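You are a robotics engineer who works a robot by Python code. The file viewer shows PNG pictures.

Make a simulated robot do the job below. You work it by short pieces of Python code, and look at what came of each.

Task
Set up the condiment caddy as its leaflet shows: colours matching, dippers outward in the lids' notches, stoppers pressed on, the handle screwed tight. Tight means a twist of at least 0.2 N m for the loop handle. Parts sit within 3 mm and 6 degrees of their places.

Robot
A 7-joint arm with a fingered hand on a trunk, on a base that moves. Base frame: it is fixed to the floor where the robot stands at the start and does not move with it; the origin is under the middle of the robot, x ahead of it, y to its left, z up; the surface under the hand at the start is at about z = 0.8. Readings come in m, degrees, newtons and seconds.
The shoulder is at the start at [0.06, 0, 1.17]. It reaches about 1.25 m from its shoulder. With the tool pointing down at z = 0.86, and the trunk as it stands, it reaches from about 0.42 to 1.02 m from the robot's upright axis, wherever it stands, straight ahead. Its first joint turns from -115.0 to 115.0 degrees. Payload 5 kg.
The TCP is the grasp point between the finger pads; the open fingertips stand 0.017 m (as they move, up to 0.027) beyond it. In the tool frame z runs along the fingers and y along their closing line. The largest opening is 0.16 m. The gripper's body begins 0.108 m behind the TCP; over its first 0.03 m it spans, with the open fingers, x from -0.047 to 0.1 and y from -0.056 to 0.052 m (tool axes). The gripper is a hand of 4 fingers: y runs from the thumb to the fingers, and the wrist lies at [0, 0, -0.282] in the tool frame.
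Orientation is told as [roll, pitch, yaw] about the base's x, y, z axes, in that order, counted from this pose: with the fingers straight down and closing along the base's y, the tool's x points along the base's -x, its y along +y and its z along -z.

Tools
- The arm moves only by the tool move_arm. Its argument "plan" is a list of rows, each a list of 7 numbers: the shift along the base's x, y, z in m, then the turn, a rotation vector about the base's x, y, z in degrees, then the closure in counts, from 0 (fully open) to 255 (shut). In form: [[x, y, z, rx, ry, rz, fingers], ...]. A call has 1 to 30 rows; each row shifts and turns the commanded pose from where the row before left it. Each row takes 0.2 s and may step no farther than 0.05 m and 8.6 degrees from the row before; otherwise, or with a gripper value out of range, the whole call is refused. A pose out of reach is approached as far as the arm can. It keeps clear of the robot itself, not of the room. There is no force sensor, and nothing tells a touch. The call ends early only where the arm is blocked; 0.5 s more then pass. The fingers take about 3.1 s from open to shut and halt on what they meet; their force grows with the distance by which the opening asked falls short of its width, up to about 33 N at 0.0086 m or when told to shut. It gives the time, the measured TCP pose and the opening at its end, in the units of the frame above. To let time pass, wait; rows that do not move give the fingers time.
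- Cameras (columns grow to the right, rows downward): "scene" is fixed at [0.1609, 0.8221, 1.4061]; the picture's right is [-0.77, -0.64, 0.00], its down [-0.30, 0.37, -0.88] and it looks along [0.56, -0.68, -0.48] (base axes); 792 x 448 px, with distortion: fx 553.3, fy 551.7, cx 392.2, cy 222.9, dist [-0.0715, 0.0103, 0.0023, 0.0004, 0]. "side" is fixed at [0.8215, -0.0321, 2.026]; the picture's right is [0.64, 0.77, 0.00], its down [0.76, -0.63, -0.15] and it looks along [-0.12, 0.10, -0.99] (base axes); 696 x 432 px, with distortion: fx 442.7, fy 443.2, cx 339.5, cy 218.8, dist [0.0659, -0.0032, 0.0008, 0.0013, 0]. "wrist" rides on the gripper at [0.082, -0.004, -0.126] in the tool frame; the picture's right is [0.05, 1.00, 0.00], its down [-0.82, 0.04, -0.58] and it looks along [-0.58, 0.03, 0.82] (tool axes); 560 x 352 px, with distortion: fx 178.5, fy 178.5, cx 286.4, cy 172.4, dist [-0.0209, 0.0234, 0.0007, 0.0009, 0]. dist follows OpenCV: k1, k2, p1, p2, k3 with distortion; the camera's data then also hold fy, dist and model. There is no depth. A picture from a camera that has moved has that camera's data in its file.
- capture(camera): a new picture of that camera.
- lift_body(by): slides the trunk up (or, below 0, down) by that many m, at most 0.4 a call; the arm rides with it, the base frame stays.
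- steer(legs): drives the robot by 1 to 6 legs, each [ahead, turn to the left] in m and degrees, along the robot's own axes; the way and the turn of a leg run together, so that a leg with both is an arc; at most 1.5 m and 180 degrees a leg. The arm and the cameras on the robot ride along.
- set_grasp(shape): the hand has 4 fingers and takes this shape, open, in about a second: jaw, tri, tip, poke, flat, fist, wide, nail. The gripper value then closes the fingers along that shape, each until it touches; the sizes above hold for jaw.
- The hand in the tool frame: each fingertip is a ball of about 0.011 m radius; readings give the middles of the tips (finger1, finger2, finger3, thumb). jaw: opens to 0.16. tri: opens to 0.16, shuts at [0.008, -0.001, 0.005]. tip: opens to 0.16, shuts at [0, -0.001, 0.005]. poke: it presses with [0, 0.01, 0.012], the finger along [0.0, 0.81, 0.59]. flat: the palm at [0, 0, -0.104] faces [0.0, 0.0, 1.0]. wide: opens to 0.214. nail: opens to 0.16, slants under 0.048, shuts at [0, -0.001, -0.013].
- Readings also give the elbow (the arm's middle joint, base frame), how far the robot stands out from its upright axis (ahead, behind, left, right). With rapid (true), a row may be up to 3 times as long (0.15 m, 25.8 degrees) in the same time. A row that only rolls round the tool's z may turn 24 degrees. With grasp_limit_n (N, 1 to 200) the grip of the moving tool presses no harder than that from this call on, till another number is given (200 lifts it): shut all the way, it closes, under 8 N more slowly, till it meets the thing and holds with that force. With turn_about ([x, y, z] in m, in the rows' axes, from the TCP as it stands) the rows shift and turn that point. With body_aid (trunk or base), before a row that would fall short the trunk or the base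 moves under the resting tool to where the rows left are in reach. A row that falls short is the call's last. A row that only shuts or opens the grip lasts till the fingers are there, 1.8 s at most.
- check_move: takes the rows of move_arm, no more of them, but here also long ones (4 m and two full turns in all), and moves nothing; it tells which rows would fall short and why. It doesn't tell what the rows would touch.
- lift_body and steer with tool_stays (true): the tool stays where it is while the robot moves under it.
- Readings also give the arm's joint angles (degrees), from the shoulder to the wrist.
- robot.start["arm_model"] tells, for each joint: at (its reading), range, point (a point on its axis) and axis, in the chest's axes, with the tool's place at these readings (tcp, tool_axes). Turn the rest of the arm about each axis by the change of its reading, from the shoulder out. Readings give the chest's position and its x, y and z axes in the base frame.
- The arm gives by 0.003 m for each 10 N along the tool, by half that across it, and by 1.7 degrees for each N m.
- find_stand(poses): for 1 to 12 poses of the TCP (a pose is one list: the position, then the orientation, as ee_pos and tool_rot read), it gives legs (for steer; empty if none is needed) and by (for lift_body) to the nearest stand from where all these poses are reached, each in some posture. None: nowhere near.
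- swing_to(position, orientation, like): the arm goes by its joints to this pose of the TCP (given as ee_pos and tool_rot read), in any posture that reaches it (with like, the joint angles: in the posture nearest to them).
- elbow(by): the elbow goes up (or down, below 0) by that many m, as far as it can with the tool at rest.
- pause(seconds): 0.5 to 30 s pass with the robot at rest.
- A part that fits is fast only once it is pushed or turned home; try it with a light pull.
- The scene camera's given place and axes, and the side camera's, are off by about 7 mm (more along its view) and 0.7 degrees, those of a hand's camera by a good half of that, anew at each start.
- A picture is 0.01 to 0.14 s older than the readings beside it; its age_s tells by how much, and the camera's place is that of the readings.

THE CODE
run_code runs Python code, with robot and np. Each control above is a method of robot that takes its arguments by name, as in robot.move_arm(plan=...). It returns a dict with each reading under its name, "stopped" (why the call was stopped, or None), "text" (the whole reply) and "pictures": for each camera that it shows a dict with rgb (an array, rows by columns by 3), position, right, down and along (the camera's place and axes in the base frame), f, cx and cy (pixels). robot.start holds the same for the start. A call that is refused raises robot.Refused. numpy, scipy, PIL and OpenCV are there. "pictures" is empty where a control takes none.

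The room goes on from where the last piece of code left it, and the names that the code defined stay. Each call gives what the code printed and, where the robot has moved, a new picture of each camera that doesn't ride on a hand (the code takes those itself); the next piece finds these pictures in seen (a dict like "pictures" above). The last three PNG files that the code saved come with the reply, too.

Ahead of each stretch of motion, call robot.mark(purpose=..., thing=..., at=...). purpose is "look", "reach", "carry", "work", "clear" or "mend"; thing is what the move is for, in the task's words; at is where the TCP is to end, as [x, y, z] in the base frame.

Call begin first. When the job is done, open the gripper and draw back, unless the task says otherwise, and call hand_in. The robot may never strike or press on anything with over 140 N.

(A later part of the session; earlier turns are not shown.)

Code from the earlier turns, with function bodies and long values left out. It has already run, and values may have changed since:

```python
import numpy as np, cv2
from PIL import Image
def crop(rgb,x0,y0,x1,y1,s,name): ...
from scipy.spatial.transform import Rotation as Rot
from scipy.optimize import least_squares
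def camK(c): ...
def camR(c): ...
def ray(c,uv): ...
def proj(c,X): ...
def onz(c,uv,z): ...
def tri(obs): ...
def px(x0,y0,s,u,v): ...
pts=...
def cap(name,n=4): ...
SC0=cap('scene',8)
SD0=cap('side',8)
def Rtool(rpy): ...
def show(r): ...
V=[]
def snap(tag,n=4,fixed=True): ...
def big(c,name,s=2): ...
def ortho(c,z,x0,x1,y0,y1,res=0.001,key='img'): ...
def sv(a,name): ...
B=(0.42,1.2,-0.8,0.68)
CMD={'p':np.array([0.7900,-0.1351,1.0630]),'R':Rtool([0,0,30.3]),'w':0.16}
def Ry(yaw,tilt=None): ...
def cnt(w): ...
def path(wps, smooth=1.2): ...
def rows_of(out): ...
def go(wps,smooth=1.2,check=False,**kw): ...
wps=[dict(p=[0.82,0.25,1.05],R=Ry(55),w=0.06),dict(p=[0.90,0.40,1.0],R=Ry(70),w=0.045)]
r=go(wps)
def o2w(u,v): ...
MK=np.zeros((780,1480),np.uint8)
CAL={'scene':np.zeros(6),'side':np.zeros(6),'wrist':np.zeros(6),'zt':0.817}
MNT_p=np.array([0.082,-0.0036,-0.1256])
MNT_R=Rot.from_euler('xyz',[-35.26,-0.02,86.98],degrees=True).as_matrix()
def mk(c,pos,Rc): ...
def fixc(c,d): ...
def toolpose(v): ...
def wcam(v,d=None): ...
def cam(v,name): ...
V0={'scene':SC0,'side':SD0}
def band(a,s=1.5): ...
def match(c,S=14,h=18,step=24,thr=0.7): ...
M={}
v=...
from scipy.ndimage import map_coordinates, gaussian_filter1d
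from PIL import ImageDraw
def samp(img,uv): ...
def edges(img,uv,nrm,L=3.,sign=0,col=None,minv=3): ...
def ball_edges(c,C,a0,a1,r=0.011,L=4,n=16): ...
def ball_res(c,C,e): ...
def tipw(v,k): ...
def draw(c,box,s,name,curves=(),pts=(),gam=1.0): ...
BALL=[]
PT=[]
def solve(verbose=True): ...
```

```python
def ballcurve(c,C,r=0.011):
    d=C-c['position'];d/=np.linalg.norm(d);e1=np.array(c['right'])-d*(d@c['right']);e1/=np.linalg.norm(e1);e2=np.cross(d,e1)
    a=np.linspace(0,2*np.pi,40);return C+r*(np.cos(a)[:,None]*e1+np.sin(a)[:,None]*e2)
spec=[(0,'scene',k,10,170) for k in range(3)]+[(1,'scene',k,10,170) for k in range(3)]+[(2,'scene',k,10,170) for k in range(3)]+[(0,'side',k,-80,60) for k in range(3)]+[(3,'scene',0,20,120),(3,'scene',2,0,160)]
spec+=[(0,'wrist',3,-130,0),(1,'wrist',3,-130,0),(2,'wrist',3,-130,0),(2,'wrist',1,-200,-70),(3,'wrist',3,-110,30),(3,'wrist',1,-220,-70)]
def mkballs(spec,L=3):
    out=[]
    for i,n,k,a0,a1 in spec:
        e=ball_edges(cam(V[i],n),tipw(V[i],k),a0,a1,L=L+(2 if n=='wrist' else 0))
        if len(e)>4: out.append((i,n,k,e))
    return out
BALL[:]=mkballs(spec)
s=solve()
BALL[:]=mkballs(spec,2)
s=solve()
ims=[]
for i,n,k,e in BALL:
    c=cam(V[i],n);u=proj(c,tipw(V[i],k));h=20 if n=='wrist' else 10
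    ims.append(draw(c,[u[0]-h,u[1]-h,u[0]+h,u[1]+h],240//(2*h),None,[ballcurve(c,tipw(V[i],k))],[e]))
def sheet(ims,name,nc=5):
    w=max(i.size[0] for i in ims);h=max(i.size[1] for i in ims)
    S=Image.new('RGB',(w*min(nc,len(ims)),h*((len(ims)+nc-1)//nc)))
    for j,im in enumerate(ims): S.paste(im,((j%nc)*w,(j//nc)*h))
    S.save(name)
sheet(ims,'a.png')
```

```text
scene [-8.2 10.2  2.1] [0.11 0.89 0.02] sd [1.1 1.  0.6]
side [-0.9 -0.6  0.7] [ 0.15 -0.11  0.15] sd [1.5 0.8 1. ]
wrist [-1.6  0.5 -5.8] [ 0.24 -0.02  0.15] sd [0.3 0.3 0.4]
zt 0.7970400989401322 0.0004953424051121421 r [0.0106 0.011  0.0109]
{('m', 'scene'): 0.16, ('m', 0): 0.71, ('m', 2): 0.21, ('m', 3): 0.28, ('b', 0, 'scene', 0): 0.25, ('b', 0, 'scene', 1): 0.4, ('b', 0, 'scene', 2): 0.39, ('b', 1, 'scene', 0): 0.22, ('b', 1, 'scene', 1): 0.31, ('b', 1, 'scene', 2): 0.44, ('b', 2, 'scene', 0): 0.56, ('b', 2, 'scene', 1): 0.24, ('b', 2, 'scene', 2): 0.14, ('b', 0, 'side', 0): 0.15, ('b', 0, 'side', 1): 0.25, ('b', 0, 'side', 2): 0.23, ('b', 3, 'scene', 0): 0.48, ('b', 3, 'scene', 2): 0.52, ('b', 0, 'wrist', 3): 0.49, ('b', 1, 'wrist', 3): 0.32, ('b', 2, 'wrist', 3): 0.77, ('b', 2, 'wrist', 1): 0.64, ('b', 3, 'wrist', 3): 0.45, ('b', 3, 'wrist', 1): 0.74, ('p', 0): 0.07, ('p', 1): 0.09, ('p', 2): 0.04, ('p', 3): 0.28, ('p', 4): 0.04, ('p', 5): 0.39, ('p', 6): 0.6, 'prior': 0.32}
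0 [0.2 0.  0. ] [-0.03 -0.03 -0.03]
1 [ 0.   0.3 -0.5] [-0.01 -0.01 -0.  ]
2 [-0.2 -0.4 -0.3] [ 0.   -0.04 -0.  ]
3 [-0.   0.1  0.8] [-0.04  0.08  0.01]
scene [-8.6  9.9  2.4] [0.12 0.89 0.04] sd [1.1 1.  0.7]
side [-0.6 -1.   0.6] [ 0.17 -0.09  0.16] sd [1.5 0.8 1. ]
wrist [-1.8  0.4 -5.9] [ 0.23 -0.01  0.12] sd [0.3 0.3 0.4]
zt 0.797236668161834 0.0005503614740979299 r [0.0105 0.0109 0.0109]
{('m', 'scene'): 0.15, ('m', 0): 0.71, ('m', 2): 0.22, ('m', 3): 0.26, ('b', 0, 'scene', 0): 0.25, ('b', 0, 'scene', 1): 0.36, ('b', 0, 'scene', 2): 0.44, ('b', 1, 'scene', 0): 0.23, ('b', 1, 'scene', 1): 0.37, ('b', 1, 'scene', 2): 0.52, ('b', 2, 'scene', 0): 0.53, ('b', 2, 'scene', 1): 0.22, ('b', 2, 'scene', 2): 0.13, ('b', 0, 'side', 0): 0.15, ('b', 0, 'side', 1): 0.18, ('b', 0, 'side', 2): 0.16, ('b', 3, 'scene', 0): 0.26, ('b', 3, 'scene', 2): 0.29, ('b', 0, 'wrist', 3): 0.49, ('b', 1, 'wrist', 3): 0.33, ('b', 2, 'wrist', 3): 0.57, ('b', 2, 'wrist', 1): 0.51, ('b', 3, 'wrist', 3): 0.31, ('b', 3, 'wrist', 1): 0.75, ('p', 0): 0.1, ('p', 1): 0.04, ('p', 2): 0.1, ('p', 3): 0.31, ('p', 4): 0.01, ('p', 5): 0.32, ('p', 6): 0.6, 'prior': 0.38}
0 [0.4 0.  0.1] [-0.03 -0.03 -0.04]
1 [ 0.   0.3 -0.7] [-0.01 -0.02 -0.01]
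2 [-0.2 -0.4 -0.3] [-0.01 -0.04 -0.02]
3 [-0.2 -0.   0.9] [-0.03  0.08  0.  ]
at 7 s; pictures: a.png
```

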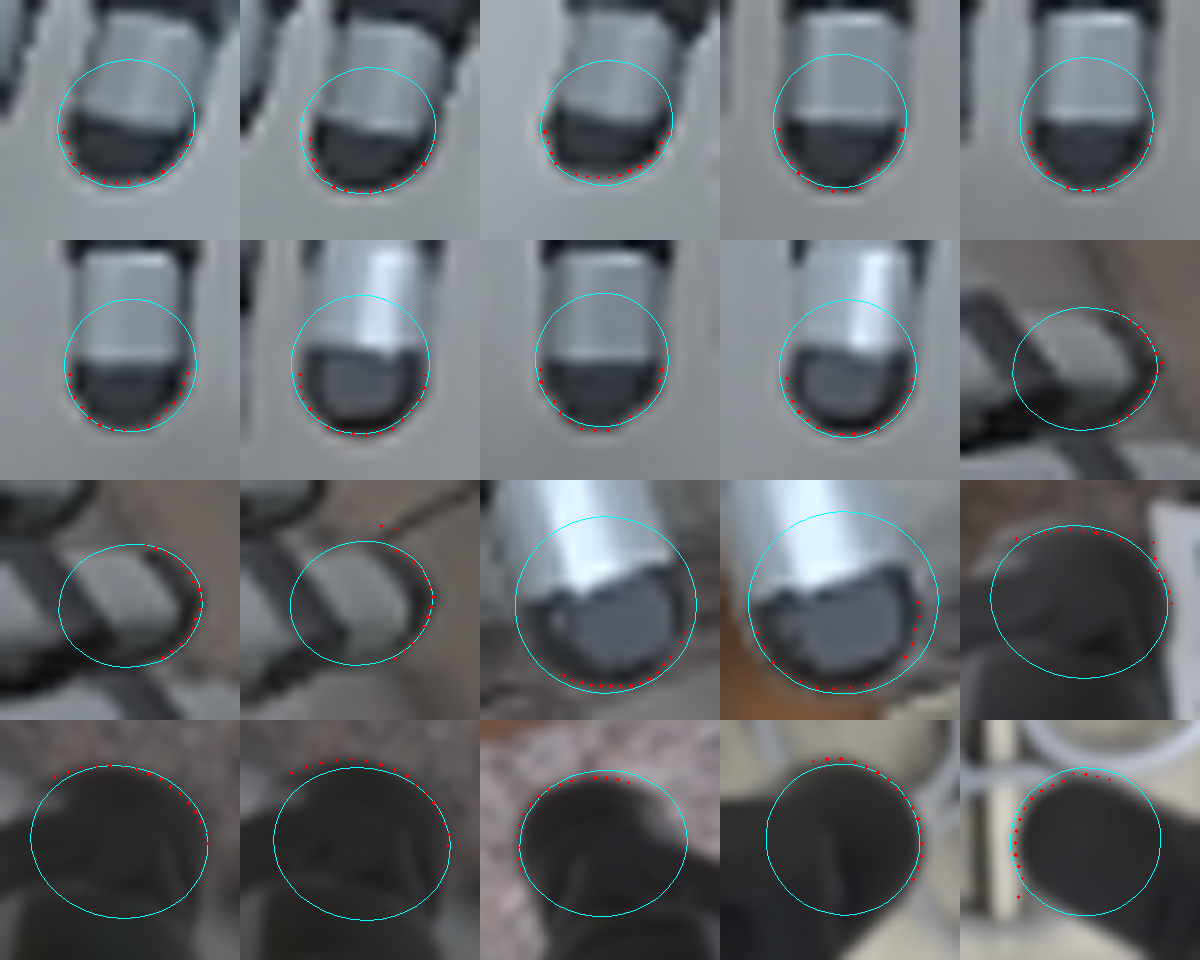

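```python
import inspect
_br=ball_res
THUMB=set()
def ball_res(c,C,e): return _br(c,C,e)-(0.0015 if id(e) in THUMB else 0)
def setballs(spec,L=2):
    BALL[:]=mkballs(spec,L);THUMB.clear();THUMB.update(id(b[3]) for b in BALL if b[2]==3)
setballs(spec);s=solve()
def circ(C,r,n=48,a0=0,a1=360):
    a=np.radians(np.linspace(a0,a1,n));return np.array(C,float)+r*np.c_[np.cos(a),np.sin(a),0*a]
def pol(r,a,z=0): return np.array([r*np.cos(np.radians(a)),r*np.sin(np.radians(a)),z])
def fit(model,x0,cams,Ls=(3,2,1.5),prior=None,minv=4,fs=0.3):
    # model(x,c)-> list of (points Nx3, opts); edges are sought along the curves' normals
    x=np.array(x0,float);x00=x.copy()
    for L in Ls:
        obs=[]
        for c in cams:
            o=[]
            for Pts,opt in model(x,c):
                uv=proj(c,Pts);t=np.gradient(uv,axis=0);n=np.c_[t[:,1],-t[:,0]];n/=np.linalg.norm(n,axis=1)[:,None]+1e-9
                ref=opt.get('ref');ref=uv.mean(0) if ref is None else proj(c,ref)
                n*=np.sign(((uv-ref)*n).sum(1))[:,None]
                e,ok=edges(c['img'],uv,n,L,sign=opt.get('sign',0),col=opt.get('col'),minv=opt.get('minv',minv))
                H,W=c['img'].shape[:2];ok&=(uv[:,0]>2)&(uv[:,1]>2)&(uv[:,0]<W-3)&(uv[:,1]<H-3)
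                if 'keep' in opt: ok&=opt['keep']
                if 'mask' in c: ok&=c['mask'][np.clip(uv[:,1].astype(int),0,H-1),np.clip(uv[:,0].astype(int),0,W-1)]>0
                o.append((e,n,ok))
            obs.append(o)
        def f(x):
            r=[]
            for c,o in zip(cams,obs):
                for (Pts,opt),(e,n,ok) in zip(model(x,c),o): r.append((((proj(c,Pts)-e)*n).sum(1))[ok])
            if prior is not None: r.append(0.3*(x-x00)/np.array(prior))
            return np.concatenate(r)
        s=least_squares(f,x,loss='cauchy',f_scale=fs,x_scale=np.where(np.abs(x)>3,1,0.001));x=s.x
    fit.pts=[[e[ok] for e,n,ok in o] for o in obs];fit.rms=np.median(np.abs(s.fun))*1.48
    return x
def view(model,x,cams,name,size=600,pad=8,pts=None,nc=2,gam=1.0):
    ims=[]
    for j,c in enumerate(cams):
        cv=[p for p,o in model(x,c)];uv=proj(c,np.concatenate(cv));lo=uv.min(0)-pad;hi=uv.max(0)+pad
        ims.append(draw(c,[*lo,*hi],max(1,int(size/(hi-lo).max())),None,cv,pts[j] if pts else (),gam))
    if name: sheet(ims,name,nc)
    return ims
cS=cam(V0,'scene');cD=cam(V0,'side')
for k,(a,b) in pts.items(): print(k,*tri([(cS,a),(cD,b)]))
def m_base(x,c):
    C=np.array([x[0],x[1],x[2]])
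    return [(circ(C+pol(x[3],x[5]+60*k),x[4],24),{}) for k in range(6)]+[(circ(C,x[6],60),{})]
cams=[cS,cD,wcam(V[2])]
xb=fit(m_base,[0.703,-0.001,0.811,0.074,0.030,15,0.112],cams,Ls=(3,2,2,1.5));print(xb,fit.rms)
view(m_base,xb,cams,'a.png')
def m_frame(x,c):
    C=np.array([x[0],x[1],x[2]])
    return [(circ(C+pol(x[3],x[5]+60*k),r,24),{'col':s*np.array([-.5,-.3,1.2])}) for k in range(6) for r,s in((x[4],1),(x[6],-1))]
cams=[cS,cD,wcam(V[3])]
xf=fit(m_frame,[0.914,0.444,0.817,0.074,0.028,-11,0.035],cams,Ls=(2,1.5,1.5,1.2));print(xf,fit.rms)
view(m_frame,xf,cams,'b.png')
```

```text
scene [-8.3 10.   2.5] [0.12 0.9  0.02] sd [1.1 1.  0.7]
side [-0.5 -0.8  0.1] [ 0.18 -0.06  0.14] sd [1.5 0.8 1. ]
wrist [-1.4  1.2 -5.9] [ 0.21 -0.03  0.19] sd [0.3 0.3 0.4]
zt 0.7975935735582167 0.0005535098003800815 r [0.0105 0.011  0.0101]
{('m', 'scene'): 0.16, ('m', 0): 0.72, ('m', 2): 0.22, ('m', 3): 0.27, ('b', 0, 'scene', 0): 0.11, ('b', 0, 'scene', 1): 0.31, ('b', 0, 'scene', 2): 0.47, ('b', 1, 'scene', 0): 0.24, ('b', 1, 'scene', 1): 0.36, ('b', 1, 'scene', 2): 0.47, ('b', 2, 'scene', 0): 0.57, ('b', 2, 'scene', 1): 0.19, ('b', 2, 'scene', 2): 0.12, ('b', 0, 'side', 0): 0.35, ('b', 0, 'side', 1): 0.22, ('b', 0, 'side', 2): 0.13, ('b', 3, 'scene', 0): 0.25, ('b', 3, 'scene', 2): 0.32, ('b', 0, 'wrist', 3): 0.64, ('b', 1, 'wrist', 3): 0.45, ('b', 2, 'wrist', 3): 0.41, ('b', 2, 'wrist', 1): 0.39, ('b', 3, 'wrist', 3): 0.22, ('b', 3, 'wrist', 1): 0.49, ('p', 0): 0.12, ('p', 1): 0.01, ('p', 2): 0.12, ('p', 3): 0.32, ('p', 4): 0.0, ('p', 5): 0.31, ('p', 6): 0.62, 'prior': 0.39}
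0 [0.2 0.2 0.1] [-0.05 -0.02 -0.01]
1 [-0.1  0.3 -0.7] [-0.01 -0.02 -0.  ]
2 [-0.2 -0.5 -0.3] [-0.01 -0.04  0.02]
3 [ 0.1 -0.1  0.9] [-0.02  0.06  0.02]
rodtop [ 0.7009 -0.0005  0.9392] [array([-0.1,  0. ]), array([-0., -0.])]
short [1.0627 0.4257 0.8298] [array([-0., -0.]), array([-0.,  0.])]
long [1.0445 0.3417 0.882 ] [array([0.1, 0. ]), array([ 0.1, -0. ])]
frame [0.9124 0.4511 0.819 ] [array([0.2, 0. ]), array([ 0.2, -0. ])]
yknob [ 0.702 -0.234  0.824] [array([ 0., -0.]), array([0., 0.])]
rknob [ 0.6296 -0.2117  0.8235] [array([-0.1,  0. ]), array([-0.1, -0. ])]
wknob [ 0.6003 -0.4235  0.8251] [array([ 0.1, -0. ]), array([0.1, 0. ])]
wjar [ 0.7764 -0.2403  0.8718] [array([ 0., -0.]), array([0., 0.])]
pjar [ 0.7652 -0.3081  0.8727] [array([-0.3,  0. ]), array([-0.3, -0.1])]
rjar [ 0.7533 -0.3782  0.8714] [array([-0.1,  0. ]), array([-0.1, -0. ])]
bbot [ 0.6074 -0.2831  0.9049] [array([-0.,  0.]), array([-0., -0.])]
gbot [ 0.6816 -0.366   0.9029] [array([ 0.3, -0. ]), array([0.3, 0.1])]
bluespot [ 0.6809 -0.0705  0.8159] [array([-0.1,  0. ]), array([-0.1, -0. ])]
purpspot [0.7718 0.0179 0.8155] [array([-0.1, -0. ]), array([-0., -0.])]
greenspot [0.7201 0.0704 0.8156] [array([0.1, 0. ]), array([0., 0.])]
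d1top [ 0.5406 -0.4198  0.8749] [array([ 0.1, -0. ]), array([0.1, 0. ])]
d3top [ 0.5651 -0.2826  0.8721] [array([-0.3,  0.1]), array([-0.3, -0.1])]
leafTL [1.0365 0.2577 1.063 ] [array([-0.1, -0. ]), array([-0.1, -0. ])]
leafTR [ 0.9959 -0.1606  1.0629] [array([-0.3, -0. ]), array([-0.3, -0.1])]
leafBL [0.8867 0.272  0.8036] [array([0.2, 0. ]), array([0.1, 0. ])]
leafBR [ 0.8445 -0.1446  0.8029] [array([ 0.1, -0. ]), array([0.1, 0. ])]
[ 0.7005 -0.      0.8158  0.0732  0.0295 14.4802  0.1123] 0.30950889248020363
[  0.9125   0.4511   0.8195   0.0732   0.028  -12.0909   0.0347] 0.1533227951673727
at 7 s; pictures: a.png, b.png
```

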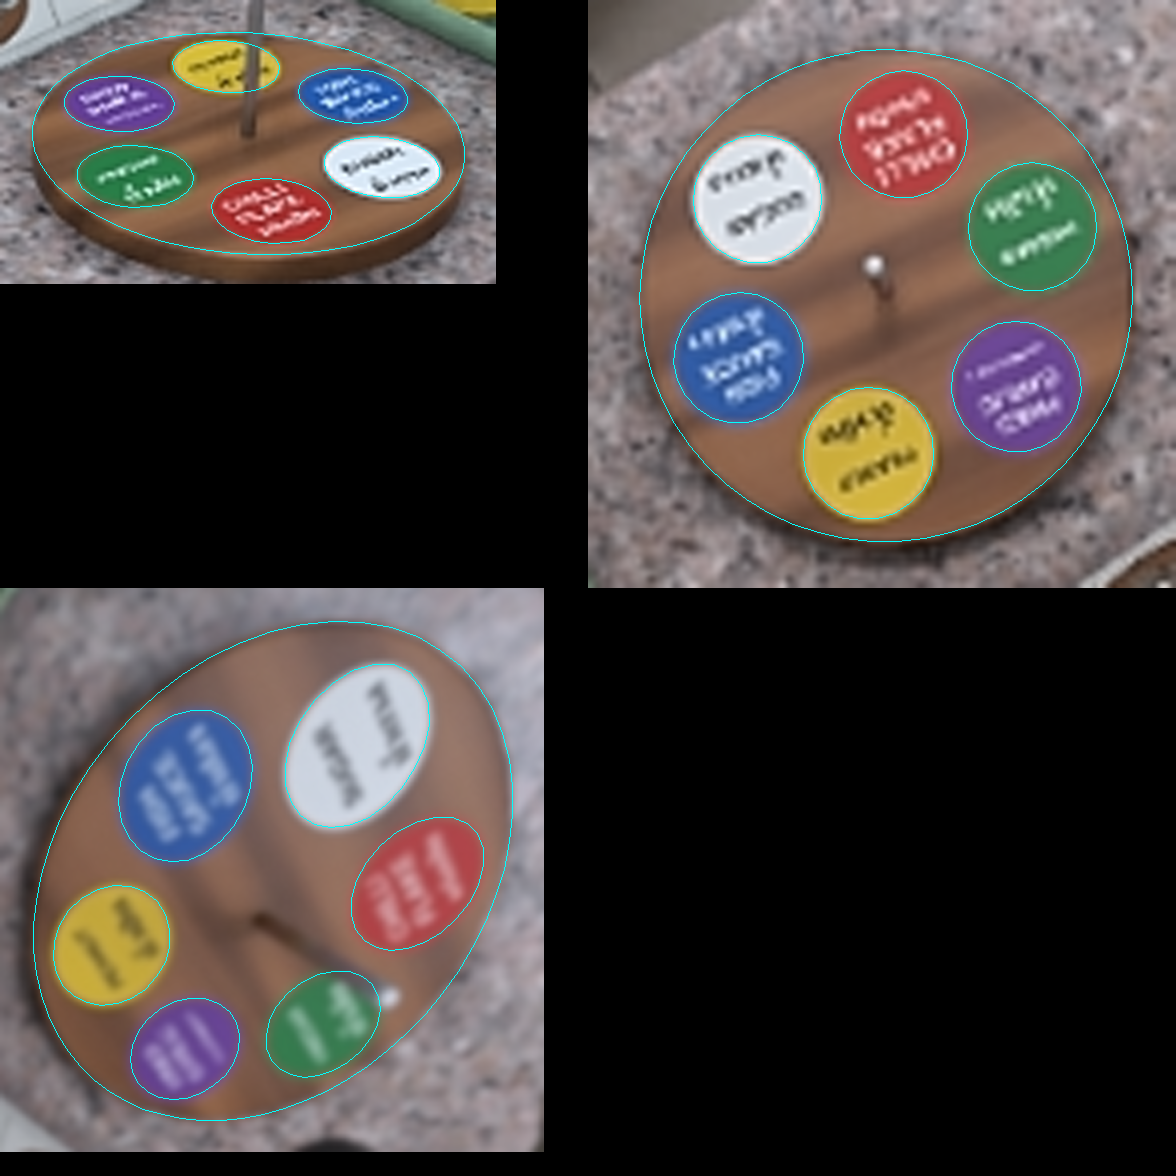

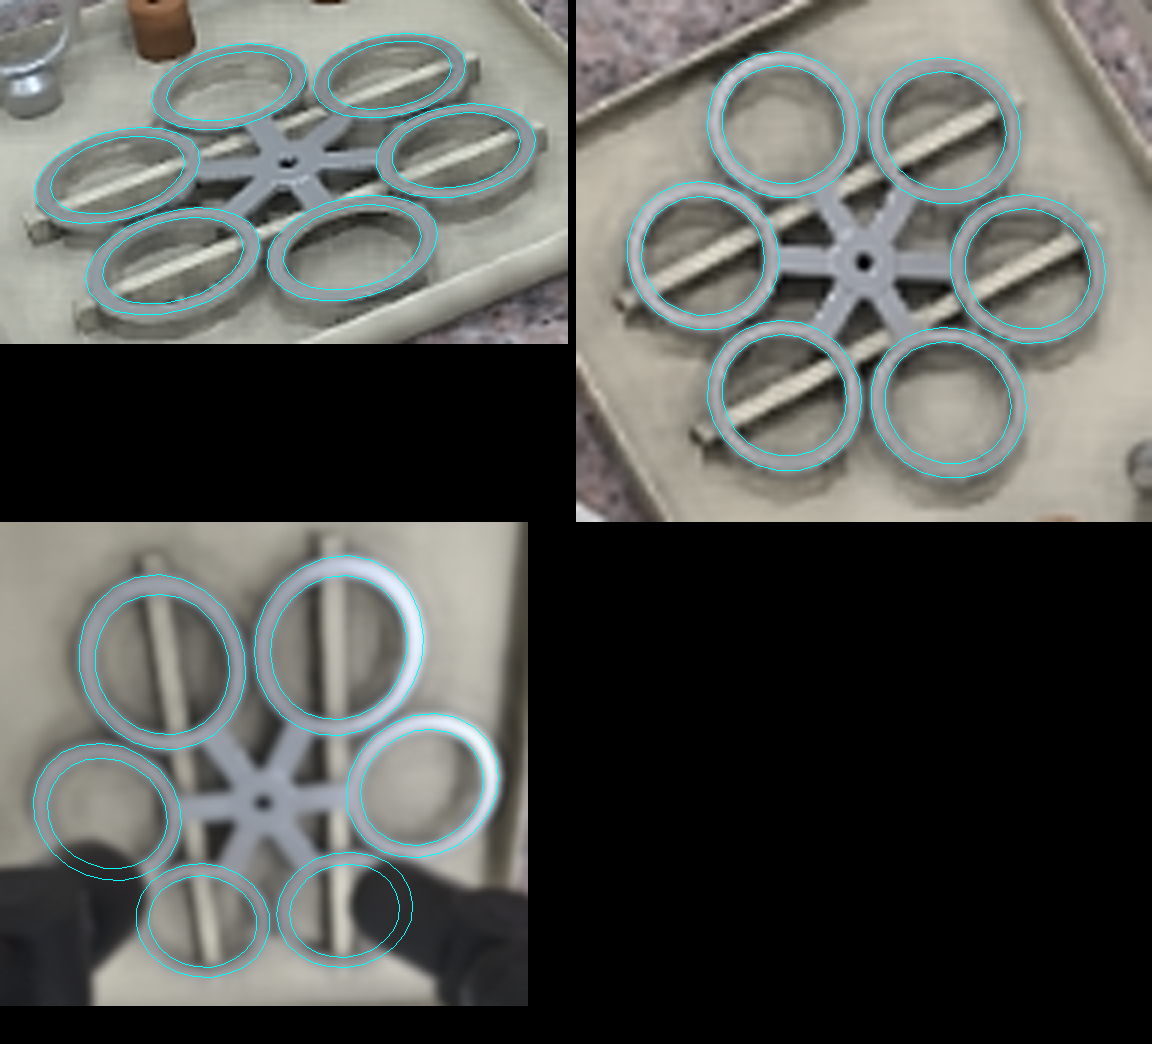

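```python
def cylcurves(c,C,r,z0,z1,opt={},top=True,bot=True,axis=None):
    d=np.array(c['position'][:2])-C[:2];D=np.linalg.norm(d);a=np.degrees(np.arctan2(d[1],d[0]));b=np.degrees(np.arccos(min(1,r/D)))
    mid=np.array([C[0],C[1],(z0+z1)/2]);o=dict(opt,ref=mid);out=[]
    if top: out.append((circ([C[0],C[1],z1],r,16,a+b,a+360-b),o))
    if bot: out.append((circ([C[0],C[1],z0],r,16,a-b,a+b),o))
    for sg in(1,-1): out.append((np.linspace([C[0],C[1],z0],[C[0],C[1],z1],12)+pol(r,a+sg*b),o))
    return out
BR={'col':[-1,0.6,0.4]}
def m_tube(x,c): return cylcurves(c,x[:2],x[2],x[3],x[4],BR)+[(circ([x[0],x[1],x[4]],x[5],16),{'sign':1})]
cams=[cS,cD,wcam(V[3])]
xs=fit(m_tube,[1.0627,0.4257,0.014,0.803,0.83,0.004],cams,Ls=(2,1.5,1.2));print(xs,fit.rms)
ims=view(m_tube,xs,cams,None,400,5,fit.pts)
xl=fit(m_tube,[1.0445,0.3417,0.014,0.803,0.882,0.004],cams,Ls=(2,1.5,1.2));print(xl,fit.rms)
ims+=view(m_tube,xl,cams,None,400,5,fit.pts);sheet(ims,'a.png',3)
def m_rod(x,c): return cylcurves(c,x[:2],x[2],0.82,0.93,{},False,False)
print(fit(m_rod,[.7005,0,.0035],[cS,wcam(V[2]),wcam(V[1])],Ls=(2,1.5,1.5)))
u=proj(cS,[.7005,0,.9]);
ims=[draw(cS,[u[0]-15,u[1]-26,u[0]+15,u[1]+40],12,None,[circ([.7005,0,z],.0035) for z in(.8158,.92,.939)])]
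u=proj(cS,[1.065,.49,.84]);ims.append(draw(cS,[u[0]-30,u[1]-30,u[0]+30,u[1]+30],12,None));sheet(ims,'b.png')
print('rim',tri([(cS,px(80,205,6,880,188)),(cD,(497,276))]),tri([(cS,px(80,205,6,56,462)),(cD,px(420,135,8,1226,805))]),tri([(cS,px(80,205,6,1285,580)),(cD,px(420,135,8,92,425))]))
for uv in [(1180,842),(900,985),(660,1112)]: print(onz(cD,px(420,135,8,*uv),0.817))
print('handle',tri([(cS,px(80,205,6,270,280)),(cD,px(420,135,8,1085,776))]),onz(cD,px(420,135,8,985,812),0.803))
print('wall',onz(cD,(598,245),.7976),onz(cD,(300,432),.7976),onz(cD,(500,311),.7976))
# finger links in the tool frame
def intool(v,uv,x=0.):
    c=wcam(v);p,R=toolpose(v);o=R.T@(c['position']-p);d=R.T@ray(c,uv);return o+d*(x-o[0])/d[0]
for n,uv,x in [('th knuckle',px(130,110,5,192,385),.016),('th dip',px(130,110,5,470,240),.014),('f pip',px(130,110,5,1290,420),.013),('f dip',px(130,110,5,1095,255),.012)]: print(n,intool(V[3],uv,x))
print('open th knuckle',intool(V[2],(163,187),.016))
```

```text
[1.0633 0.4256 0.0131 0.8018 0.8297 0.0038] 0.16091711661742356
[1.0447 0.3419 0.0134 0.8027 0.882  0.0039] 0.15701898795761499
[ 0.7009 -0.0006  0.0038]
rim (array([1.0514, 0.2998, 0.8327]), [array([-8.1, -1.9]), array([-6.8, -0.3])]) (array([1.1136, 0.5484, 0.8162]), [array([-0., -0.]), array([-0.,  0.])]) (array([0.7723, 0.3417, 0.8213]), [array([-0.3, -0. ]), array([-0.2, -0. ])])
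[1.1129 0.5276 0.817 ]
[1.0894 0.423  0.817 ]
[1.0702 0.3325 0.817 ]
handle (array([1.0633, 0.4904, 0.8767]), [array([-0.9, -0.2]), array([-0.7,  0.1])]) [1.0677 0.4912 0.803 ]
wall [1.1795 0.5897 0.7976] [ 1.0372 -0.3395  0.7976] [1.1434 0.2656 0.7976]
th knuckle [ 0.016  -0.0635 -0.0581]
th dip [ 0.014  -0.0443 -0.0224]
f pip [ 0.013   0.0601 -0.0531]
f dip [ 0.012   0.0479 -0.0154]
open th knuckle [ 0.016  -0.0658 -0.0586]
at 7 s; pictures: a.png, b.png
```

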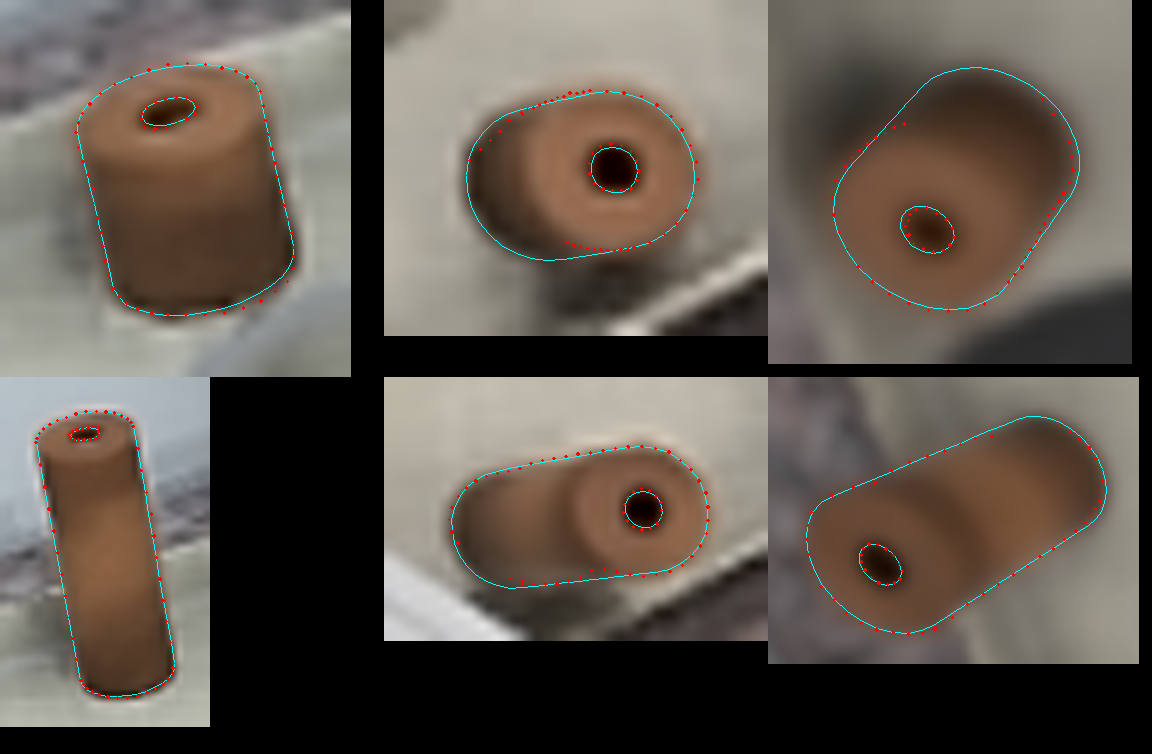

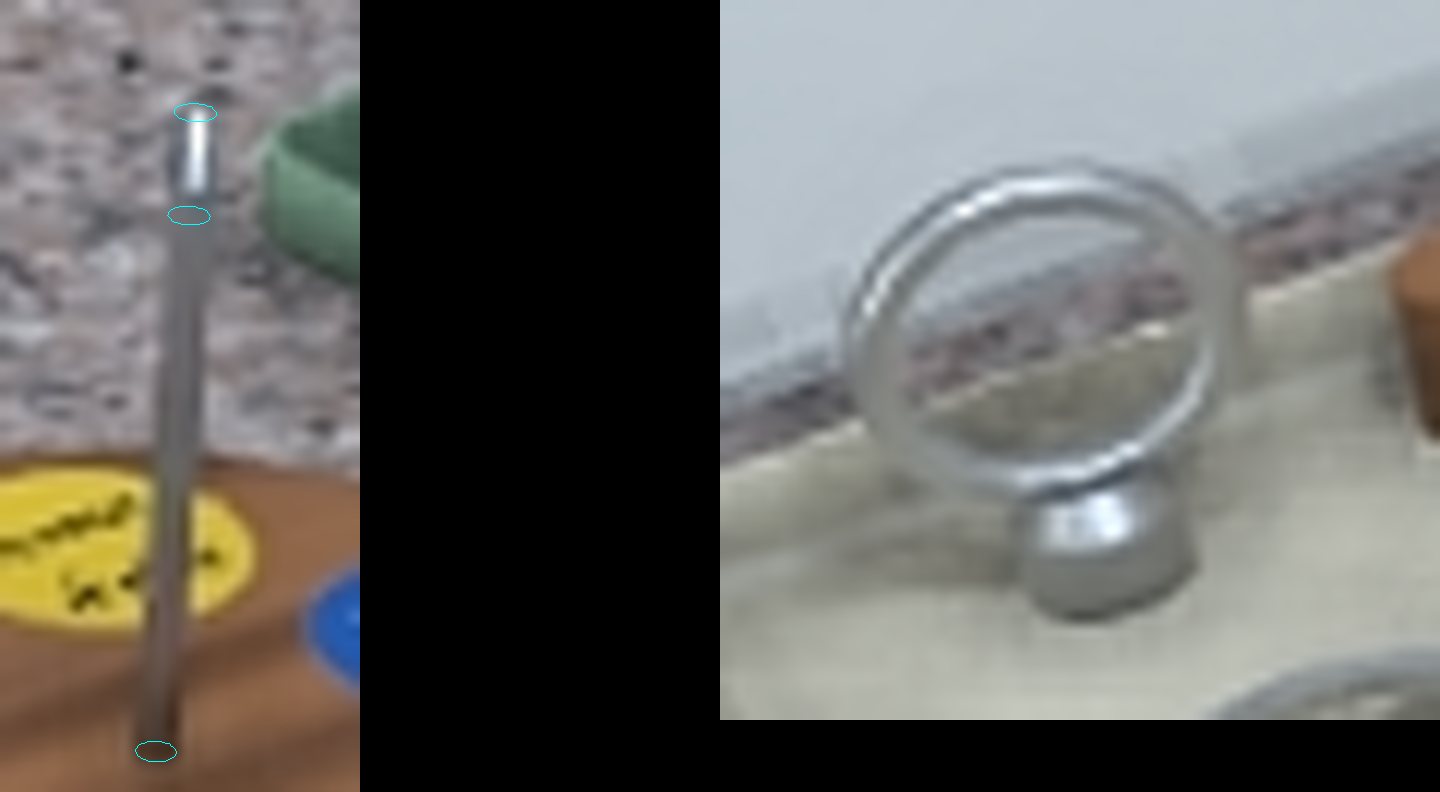

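```python
def loopc(x,r):
    a=np.radians(np.linspace(-60,240,30));u=pol(1,x[5]);return np.array([x[0],x[1],x[2]])+r*(np.cos(a)[:,None]*u+np.sin(a)[:,None]*np.array([0,0,1.]))
def torus_sil(c,C,u,Rr,rw,a0=-55,a1=235,n=30):
    a=np.radians(np.linspace(a0,a1,n));ez=np.array([0,0,1.]);Pm=C+Rr*(np.cos(a)[:,None]*u+np.sin(a)[:,None]*ez);T=-np.sin(a)[:,None]*u+np.cos(a)[:,None]*ez
    N=np.cross(T,Pm-c['position']);N/=np.linalg.norm(N,axis=1)[:,None];return Pm+rw*N,Pm-rw*N
def m_handle(x,c):
    a,b=torus_sil(c,x[:3],pol(1,x[5]),x[3],x[4])
    return [(a,{}),(b,{})]+cylcurves(c,x[:2],x[6],0.802,0.817,{},False,True)
xh=np.array([1.0655,0.491,0.850,0.027,0.0035,78,0.0125])
xh=fit(m_handle,xh,[cS,cD],Ls=(2,1.5,1.2,1.2),prior=[.01,.01,.01,.01,.001,10,.002]);print(xh,fit.rms)
view(m_handle,xh,[cS,cD],'a.png',600,5,fit.pts)
for n,uv,x in [('idle pip',(460,167),.043),('idle dip',(460,137),.042)]: print(n,intool(V[3],uv,x))
```

```text
[ 1.0668  0.4931  0.8483  0.0266  0.0027 70.1987  0.0129] 0.15342036002993184
idle pip [ 0.043   0.0715 -0.069 ]
idle dip [ 0.042   0.1008 -0.0334]
at 7 s; pictures: a.png
```

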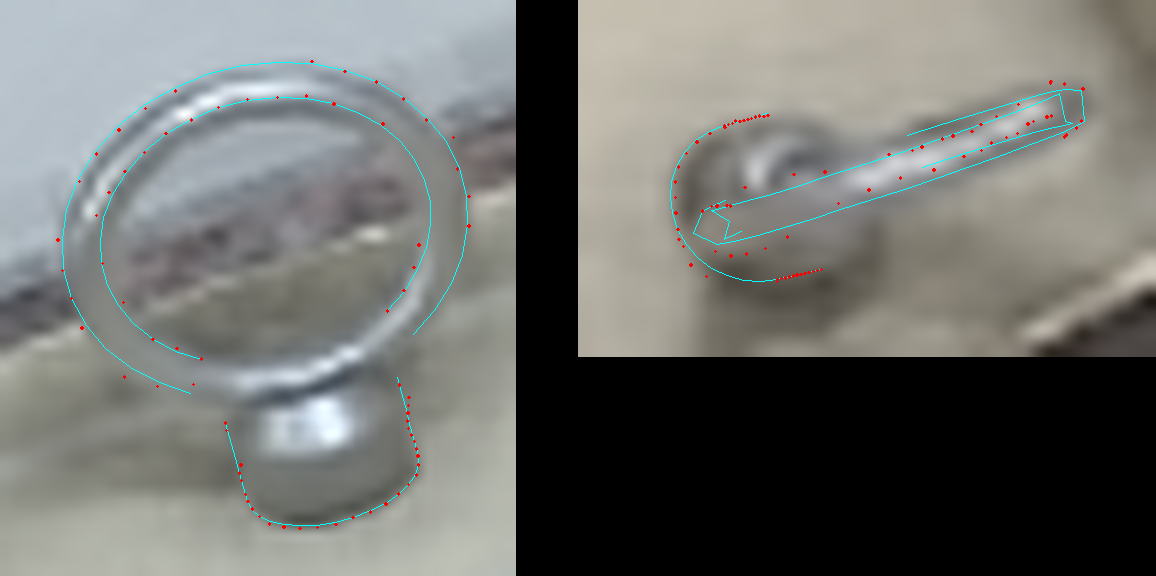

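```python
from scipy.optimize import fsolve
from functools import lru_cache
def seg(a,b,r0,r1,n=6): 
    t=np.linspace(0,1,n)[:,None];return np.c_[np.array(a)*(1-t)+np.array(b)*t,r0*(1-t)+r1*t]
def fing(ty,tz,x):
    base=np.array([0.033,-0.112]);Lk=(0.061,0.042,0.028)
    def fk(q):
        an=[q[0],q[0]-q[1],q[0]-1.55*q[1]];p=[base]
        for l,a in zip(Lk,an): p.append(p[-1]+l*np.array([np.sin(a),np.cos(a)]))
        return p
    q=least_squares(lambda q:fk(q)[-1]-[ty,tz],[0.5,0.6],bounds=([-1,0],[2,2])).x;p=[[x,*k] for k in fk(q)];p[-1]=[x,ty,tz]
    return np.r_[seg(p[0],p[1],.014,.014,7),seg(p[1],p[2],.014,.0125),seg(p[2],p[3],.012,.0107)]
def thumb(ty,tz):
    base=np.array([-0.038,-0.11]);L1,L2=0.058,0.069;t=np.array([ty,tz]);d=t-base;D=min(np.linalg.norm(d),L1+L2-1e-5);u=d/np.linalg.norm(d)
    a=(L1**2-L2**2+D*D)/(2*D);h=np.sqrt(max(L1**2-a*a,0));k=base+a*u+h*np.array([-u[1],u[0]]);m=k+(t-k)*0.6
    return np.r_[seg([0,*base],[0,*k],.017,.017,7),seg([0,*k],[0,*m],.016,.0145),seg([0,*m],[0,*t],.0145,.0122)]
@lru_cache(None)
def hand(w,shape='tip'):
    S={'thumb':thumb(-0.013-w/2,0.004),'mid':fing(0.0105+w/2,0.006,0)}
    if shape=='tip': S['idle']=np.r_[fing(.1225,-.013,.03),fing(.1225,-.013,-.03)]
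    elif shape=='tri': S['idle']=np.r_[fing(0.0105+w/2,0.006,.03),fing(.1225,-.013,-.03)]
    else: S['idle']=np.r_[fing(0.0105+w/2,0.006,.03),fing(0.0105+w/2,0.006,-.03)]
    S['palm']=np.array([[x,y,z,.016] for x in np.linspace(-.034,.034,5) for y in np.linspace(-.04,.037,5) for z in(-.12,-.14,-.155)]+[[-.052,y,z,.012] for y in(-.015,0,.015) for z in(-.125,-.14)])
    S['cam']=np.r_[seg([.05,0,-.135],[.085,0,-.135],.007,.007,4),[[.088,y,-.132,.018] for y in(-.012,0,.008)]]
    S['wrist']=np.r_[seg([0,0,-.17],[0,0,-.23],.032,.04,4),[[0,0,-.282,.06]]]
    return S
def sd_cyl(C,r,z0,z1):
    def f(Q):
        a=np.hypot(Q[:,0]-C[0],Q[:,1]-C[1])-r;b=np.abs(Q[:,2]-(z0+z1)/2)-(z1-z0)/2
        return np.minimum(np.maximum(a,b),0)+np.hypot(np.maximum(a,0),np.maximum(b,0))
    return f
def sd_box(C,Rb,h):
    def f(Q):
        q=np.abs((Q-C)@Rb)-h;return np.linalg.norm(np.maximum(q,0),axis=1)+np.minimum(q.max(1),0)
    return f
def sd_wallseg(a,b,z0,z1,t=0.002):
    a=np.array(a[:2]);b=np.array(b[:2]);u=(b-a)/np.linalg.norm(b-a)
    return sd_box(np.r_[(a+b)/2,(z0+z1)/2],np.array([[u[0],-u[1],0],[u[1],u[0],0],[0,0,1]]),np.array([np.linalg.norm(b-a)/2,t,(z1-z0)/2]))
def sd_torus(C,nrm,Rr,rw):
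    def f(Q):
        q=Q-C;h=q@nrm;return np.hypot(np.linalg.norm(q-h[:,None]*nrm,axis=1)-Rr,h)-rw
    return f
def sd_union(*fs): return lambda Q:np.min([f(Q) for f in fs],0)
def sd_handle(x,y,z0,yaw): return sd_union(sd_cyl([x,y],.013,z0,z0+.02),sd_torus(np.array([x,y,z0+.0465]),pol(1,yaw+90),.026,.0038))
def sd_frame(C,a): return sd_union(sd_cyl(C,.014,C[2]-.003,C[2]+.003),*[sd_torus(np.array(C)+pol(.0732,a+60*k),np.array([0,0,1.]),.0315,.004) for k in range(6)],*[sd_wallseg(C,np.array(C)+pol(.04,a+60*k),C[2]-.003,C[2]+.003,.006) for k in range(6)])
OB={}
OB['floor']=lambda Q:Q[:,2]-0.802
OB['wall']=lambda Q:(np.array([1.1795,.5897])-Q[:,:2])@np.array([np.cos(np.radians(8.7)),-np.sin(np.radians(8.7))])
TL,TR,BL,BRr=[np.array(k) for k in([1.0365,.2577,1.063],[.9959,-.1606,1.063],[.8867,.272,.8036],[.8445,-.1446,.803])]
e1=(TL-TR)/np.linalg.norm(TL-TR);e2=TL-BL;e2-=e1*(e1@e2);e2/=np.linalg.norm(e2)
OB['leaflet']=sd_box((TL+TR+BL+BRr)/4,np.c_[e1,e2,np.cross(e1,e2)],np.array([.211,.152,.003]))
k1=[onz(cD,px(420,135,8,*uv),0.82) for uv in[(770,55),(1235,808),(600,1140),(85,420)]];print(k1)
OB['rimL']=sd_union(*[sd_wallseg(k1[i],k1[(i+1)%4],.797,.821) for i in(0,2,3)],sd_wallseg([1.1125,.5276],[1.062,.296],.797,.821))
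OB['handle']=sd_handle(1.0668,.4931,.802,70.2)
OB['spacer']=sd_cyl(xs[:2],.0135,.802,.830);OB['sleeve']=sd_cyl(xl[:2],.0135,.802,.882)
OB['frame']=sd_frame(xf[:3],xf[5])
CB=np.array([.7007,-.0003,.8158])
OB['base']=sd_cyl(CB,.1125,.797,.8158);OB['rod']=sd_cyl(CB,.004,.81,.940)
def clear(p,R,w,skip=(),shape='tip',extra=None,top=3):
    H=dict(hand(round(w,3),shape))
    if extra is not None: H['held']=extra
    names=np.concatenate([[k]*len(s) for k,s in H.items()]);S=np.concatenate(list(H.values()));Q=S[:,:3]@R.T+p;res=[]
    for k,f in OB.items():
        if k in skip: continue
        d=f(Q)-S[:,3];j=d.argmin();res.append((round(float(d[j])*1e3,1),k,str(names[j])))
    return sorted(res)[:top]
def clearpath(out,skip=(),shape='tip',extra=None):
    best={}
    prev=(CMD['p'],CMD['R'],CMD['w'])
    for i,(p,R,w) in enumerate(out):
        for t in(.33,.67,1):
            Rm=Rot.from_rotvec(t*Rot.from_matrix(R@prev[1].T).as_rotvec()).as_matrix()@prev[1]
            for d,k,n in clear(prev[0]*(1-t)+p*t,Rm,prev[2]*(1-t)+w*t,skip,shape,extra,5):
                if k not in best or d<best[k][0]: best[k]=(d,k,n,i)
        prev=(p,R,w)
    return sorted(best.values())[:5]
PIN=np.array([0,-0.0005,0.005])
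def Rlean(yaw,lean=0,roll=0): return Rtool([0,0,yaw])@Rot.from_euler('yx',[lean,roll],degrees=True).as_matrix()
def tcp_for(G,R): return np.array(G)-R@PIN
for lean in(0,15,-15,30,-30):
    res=[]
    for yaw in range(-180,180,5):
        R=Rlean(yaw,lean);res.append((clear(tcp_for([*xs[:2],.8235],R),R,.037,['spacer']),yaw))
    res.sort(reverse=True)
    for r_ in res[:3]: print(lean,r_)
```

```text
[array([0.8236, 0.611 , 0.82  ]), array([1.1153, 0.5481, 0.82  ]), array([1.0639, 0.3099, 0.82  ]), array([0.7698, 0.3418, 0.82  ])]
0 ([(-0.3, 'handle', 'idle'), (2.3, 'sleeve', 'thumb'), (4.5, 'rimL', 'mid')], -30)
0 ([(-2.0, 'wall', 'idle'), (2.1, 'rimL', 'mid'), (4.2, 'handle', 'idle')], -35)
0 ([(-2.5, 'handle', 'idle'), (-1.6, 'sleeve', 'thumb'), (7.1, 'rimL', 'mid')], -25)
15 ([(-1.5, 'rimL', 'thumb'), (-0.0, 'frame', 'idle'), (2.1, 'sleeve', 'idle')], 140)
15 ([(-3.6, 'rimL', 'thumb'), (0.0, 'frame', 'idle'), (9.1, 'sleeve', 'idle')], 135)
15 ([(-5.3, 'sleeve', 'idle'), (0.9, 'rimL', 'thumb'), (1.5, 'handle', 'thumb')], 145)
-15 ([(-3.5, 'rimL', 'thumb'), (-0.7, 'handle', 'mid'), (0.0, 'frame', 'idle')], 20)
-15 ([(-3.7, 'handle', 'idle'), (1.5, 'rimL', 'idle'), (9.8, 'floor', 'mid')], -30)
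-15 ([(-4.5, 'handle', 'mid'), (-3.2, 'sleeve', 'thumb'), (-1.3, 'rimL', 'thumb')], 15)
30 ([(-5.5, 'rimL', 'thumb'), (0.2, 'handle', 'thumb'), (3.2, 'frame', 'idle')], 130)
30 ([(-6.4, 'frame', 'idle'), (-4.6, 'handle', 'thumb'), (-3.5, 'rimL', 'thumb')], 135)
30 ([(-6.7, 'sleeve', 'mid'), (-4.6, 'handle', 'thumb'), (-0.6, 'rimL', 'idle')], -170)
-30 ([(-6.6, 'handle', 'mid'), (-5.7, 'rimL', 'idle'), (0.9, 'wall', 'idle')], -40)
-30 ([(-7.1, 'wall', 'idle'), (-6.8, 'handle', 'idle'), (-2.5, 'rimL', 'mid')], -45)
-30 ([(-7.1, 'rimL', 'thumb'), (-7.1, 'sleeve', 'thumb'), (3.8, 'frame', 'idle')], 30)
at 7 s; pictures: none, as the robot has not moved
```

```python
import time
t0=time.time()
for shape in('tip','jaw'):
    res=[]
    for lean in(-20,-10,0,10,20):
      for roll in(-20,-12,-6,0,6,12,20):
        for yaw in range(-180,180,5):
            R=Rlean(yaw,lean,roll);z=.8255-abs(R[2,1])*.025
            res.append((clear(tcp_for([*xs[:2],z],R),R,.036,['spacer'],shape),yaw,lean,roll))
    res.sort(reverse=True)
    for r_ in res[:10]: print(shape,r_)
print(time.time()-t0)
```

```text
tip ([(1.0, 'handle', 'idle'), (2.9, 'sleeve', 'thumb'), (5.2, 'rimL', 'mid')], -30, 0, 0)
tip ([(0.7, 'floor', 'thumb'), (0.8, 'wall', 'idle'), (2.8, 'sleeve', 'thumb')], -35, 0, -12)
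tip ([(0.3, 'handle', 'mid'), (0.6, 'sleeve', 'thumb'), (0.7, 'floor', 'thumb')], -25, -10, -12)
tip ([(0.3, 'handle', 'idle'), (0.7, 'floor', 'thumb'), (3.2, 'rimL', 'mid')], -35, -10, -12)
tip ([(-0.4, 'handle', 'idle'), (2.5, 'wall', 'idle'), (2.9, 'rimL', 'mid')], -35, -10, -6)
tip ([(-0.7, 'handle', 'idle'), (0.7, 'floor', 'thumb'), (5.4, 'rimL', 'mid')], -30, -10, -12)
tip ([(-0.8, 'handle', 'mid'), (2.8, 'sleeve', 'thumb'), (6.5, 'floor', 'thumb')], -25, -10, -6)
tip ([(-0.9, 'wall', 'idle'), (3.1, 'rimL', 'mid'), (4.1, 'sleeve', 'thumb')], -35, 0, -6)
tip ([(-1.1, 'handle', 'idle'), (-0.8, 'sleeve', 'thumb'), (7.6, 'rimL', 'mid')], -25, 0, 0)
tip ([(-1.2, 'frame', 'idle'), (-0.4, 'rimL', 'thumb'), (2.2, 'handle', 'thumb')], 140, 20, 0)
jaw ([(-1.9, 'handle', 'thumb'), (0.7, 'floor', 'thumb'), (1.1, 'rimL', 'mid')], -165, 20, -12)
jaw ([(-1.9, 'frame', 'idle'), (-0.5, 'rimL', 'idle'), (0.4, 'handle', 'thumb')], 150, 10, -6)
jaw ([(-2.0, 'wall', 'cam'), (-1.8, 'frame', 'idle'), (-0.5, 'handle', 'thumb')], 150, 10, -12)
jaw ([(-2.1, 'sleeve', 'idle'), (-0.9, 'rimL', 'mid'), (0.7, 'floor', 'thumb')], -160, 20, -12)
jaw ([(-2.2, 'handle', 'thumb'), (-0.7, 'rimL', 'mid'), (0.6, 'sleeve', 'idle')], -160, 10, -12)
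jaw ([(-2.2, 'frame', 'idle'), (-0.7, 'rimL', 'idle'), (-0.7, 'sleeve', 'idle')], 150, 10, 0)
jaw ([(-2.5, 'rimL', 'mid'), (-1.2, 'sleeve', 'idle'), (0.7, 'floor', 'thumb')], -155, 10, -12)
jaw ([(-2.6, 'handle', 'thumb'), (-2.4, 'rimL', 'mid'), (0.7, 'floor', 'thumb')], -155, 0, -12)
jaw ([(-3.1, 'handle', 'thumb'), (-1.8, 'rimL', 'idle'), (0.8, 'frame', 'idle')], 155, 10, 0)
jaw ([(-3.7, 'handle', 'thumb'), (-2.5, 'sleeve', 'idle'), (0.8, 'rimL', 'mid')], -165, 20, -6)
5.7016212940216064
at 7 s; pictures: none, as the robot has not moved
```

```python
nW=np.array([np.cos(np.radians(8.7)),-np.sin(np.radians(8.7))])
ims=[draw(cD,[560,130,696,260],6,None),draw(wcam(V[3]),[130,30,280,170],6,None,[np.linspace([1.1125,.5276,.82],[1.062,.296,.82],20)])]
sheet(ims,'a.png')
def m_rim(x,c):
    n=pol(1,x[1]);u=pol(1,x[1]+90);C=np.array([1.0633,.4256,x[2]])+n*x[0]
    return [(np.linspace(C-u*.12,C+u*.10,60),{'ref':C-n*.1})]
ims=[]
for c in(cS,cD,wcam(V[3])):
    cv=[(m_rim([.026,-12.3,z],c)[0][0],col) for z,col in((.815,'blue'),(.82,'cyan'),(.825,'red'))]
    u=proj(c,[1.09,.42,.82]);ims.append(draw(c,[u[0]-30,u[1]-30,u[0]+30,u[1]+30],9,None,cv))
sheet(ims,'b.png',3)
c=wcam(V[3]);p,R=toolpose(V[3])
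cv=[ballcurve(c,p+R@s_[:3],s_[3]) for k in('thumb','mid','idle') for s_ in hand(0.0437)[k]]
draw(c,[120,110,520,310],3,'c.png',cv,gam=0.6)
```

```text
at 7 s; pictures: a.png, b.png, c.png
```

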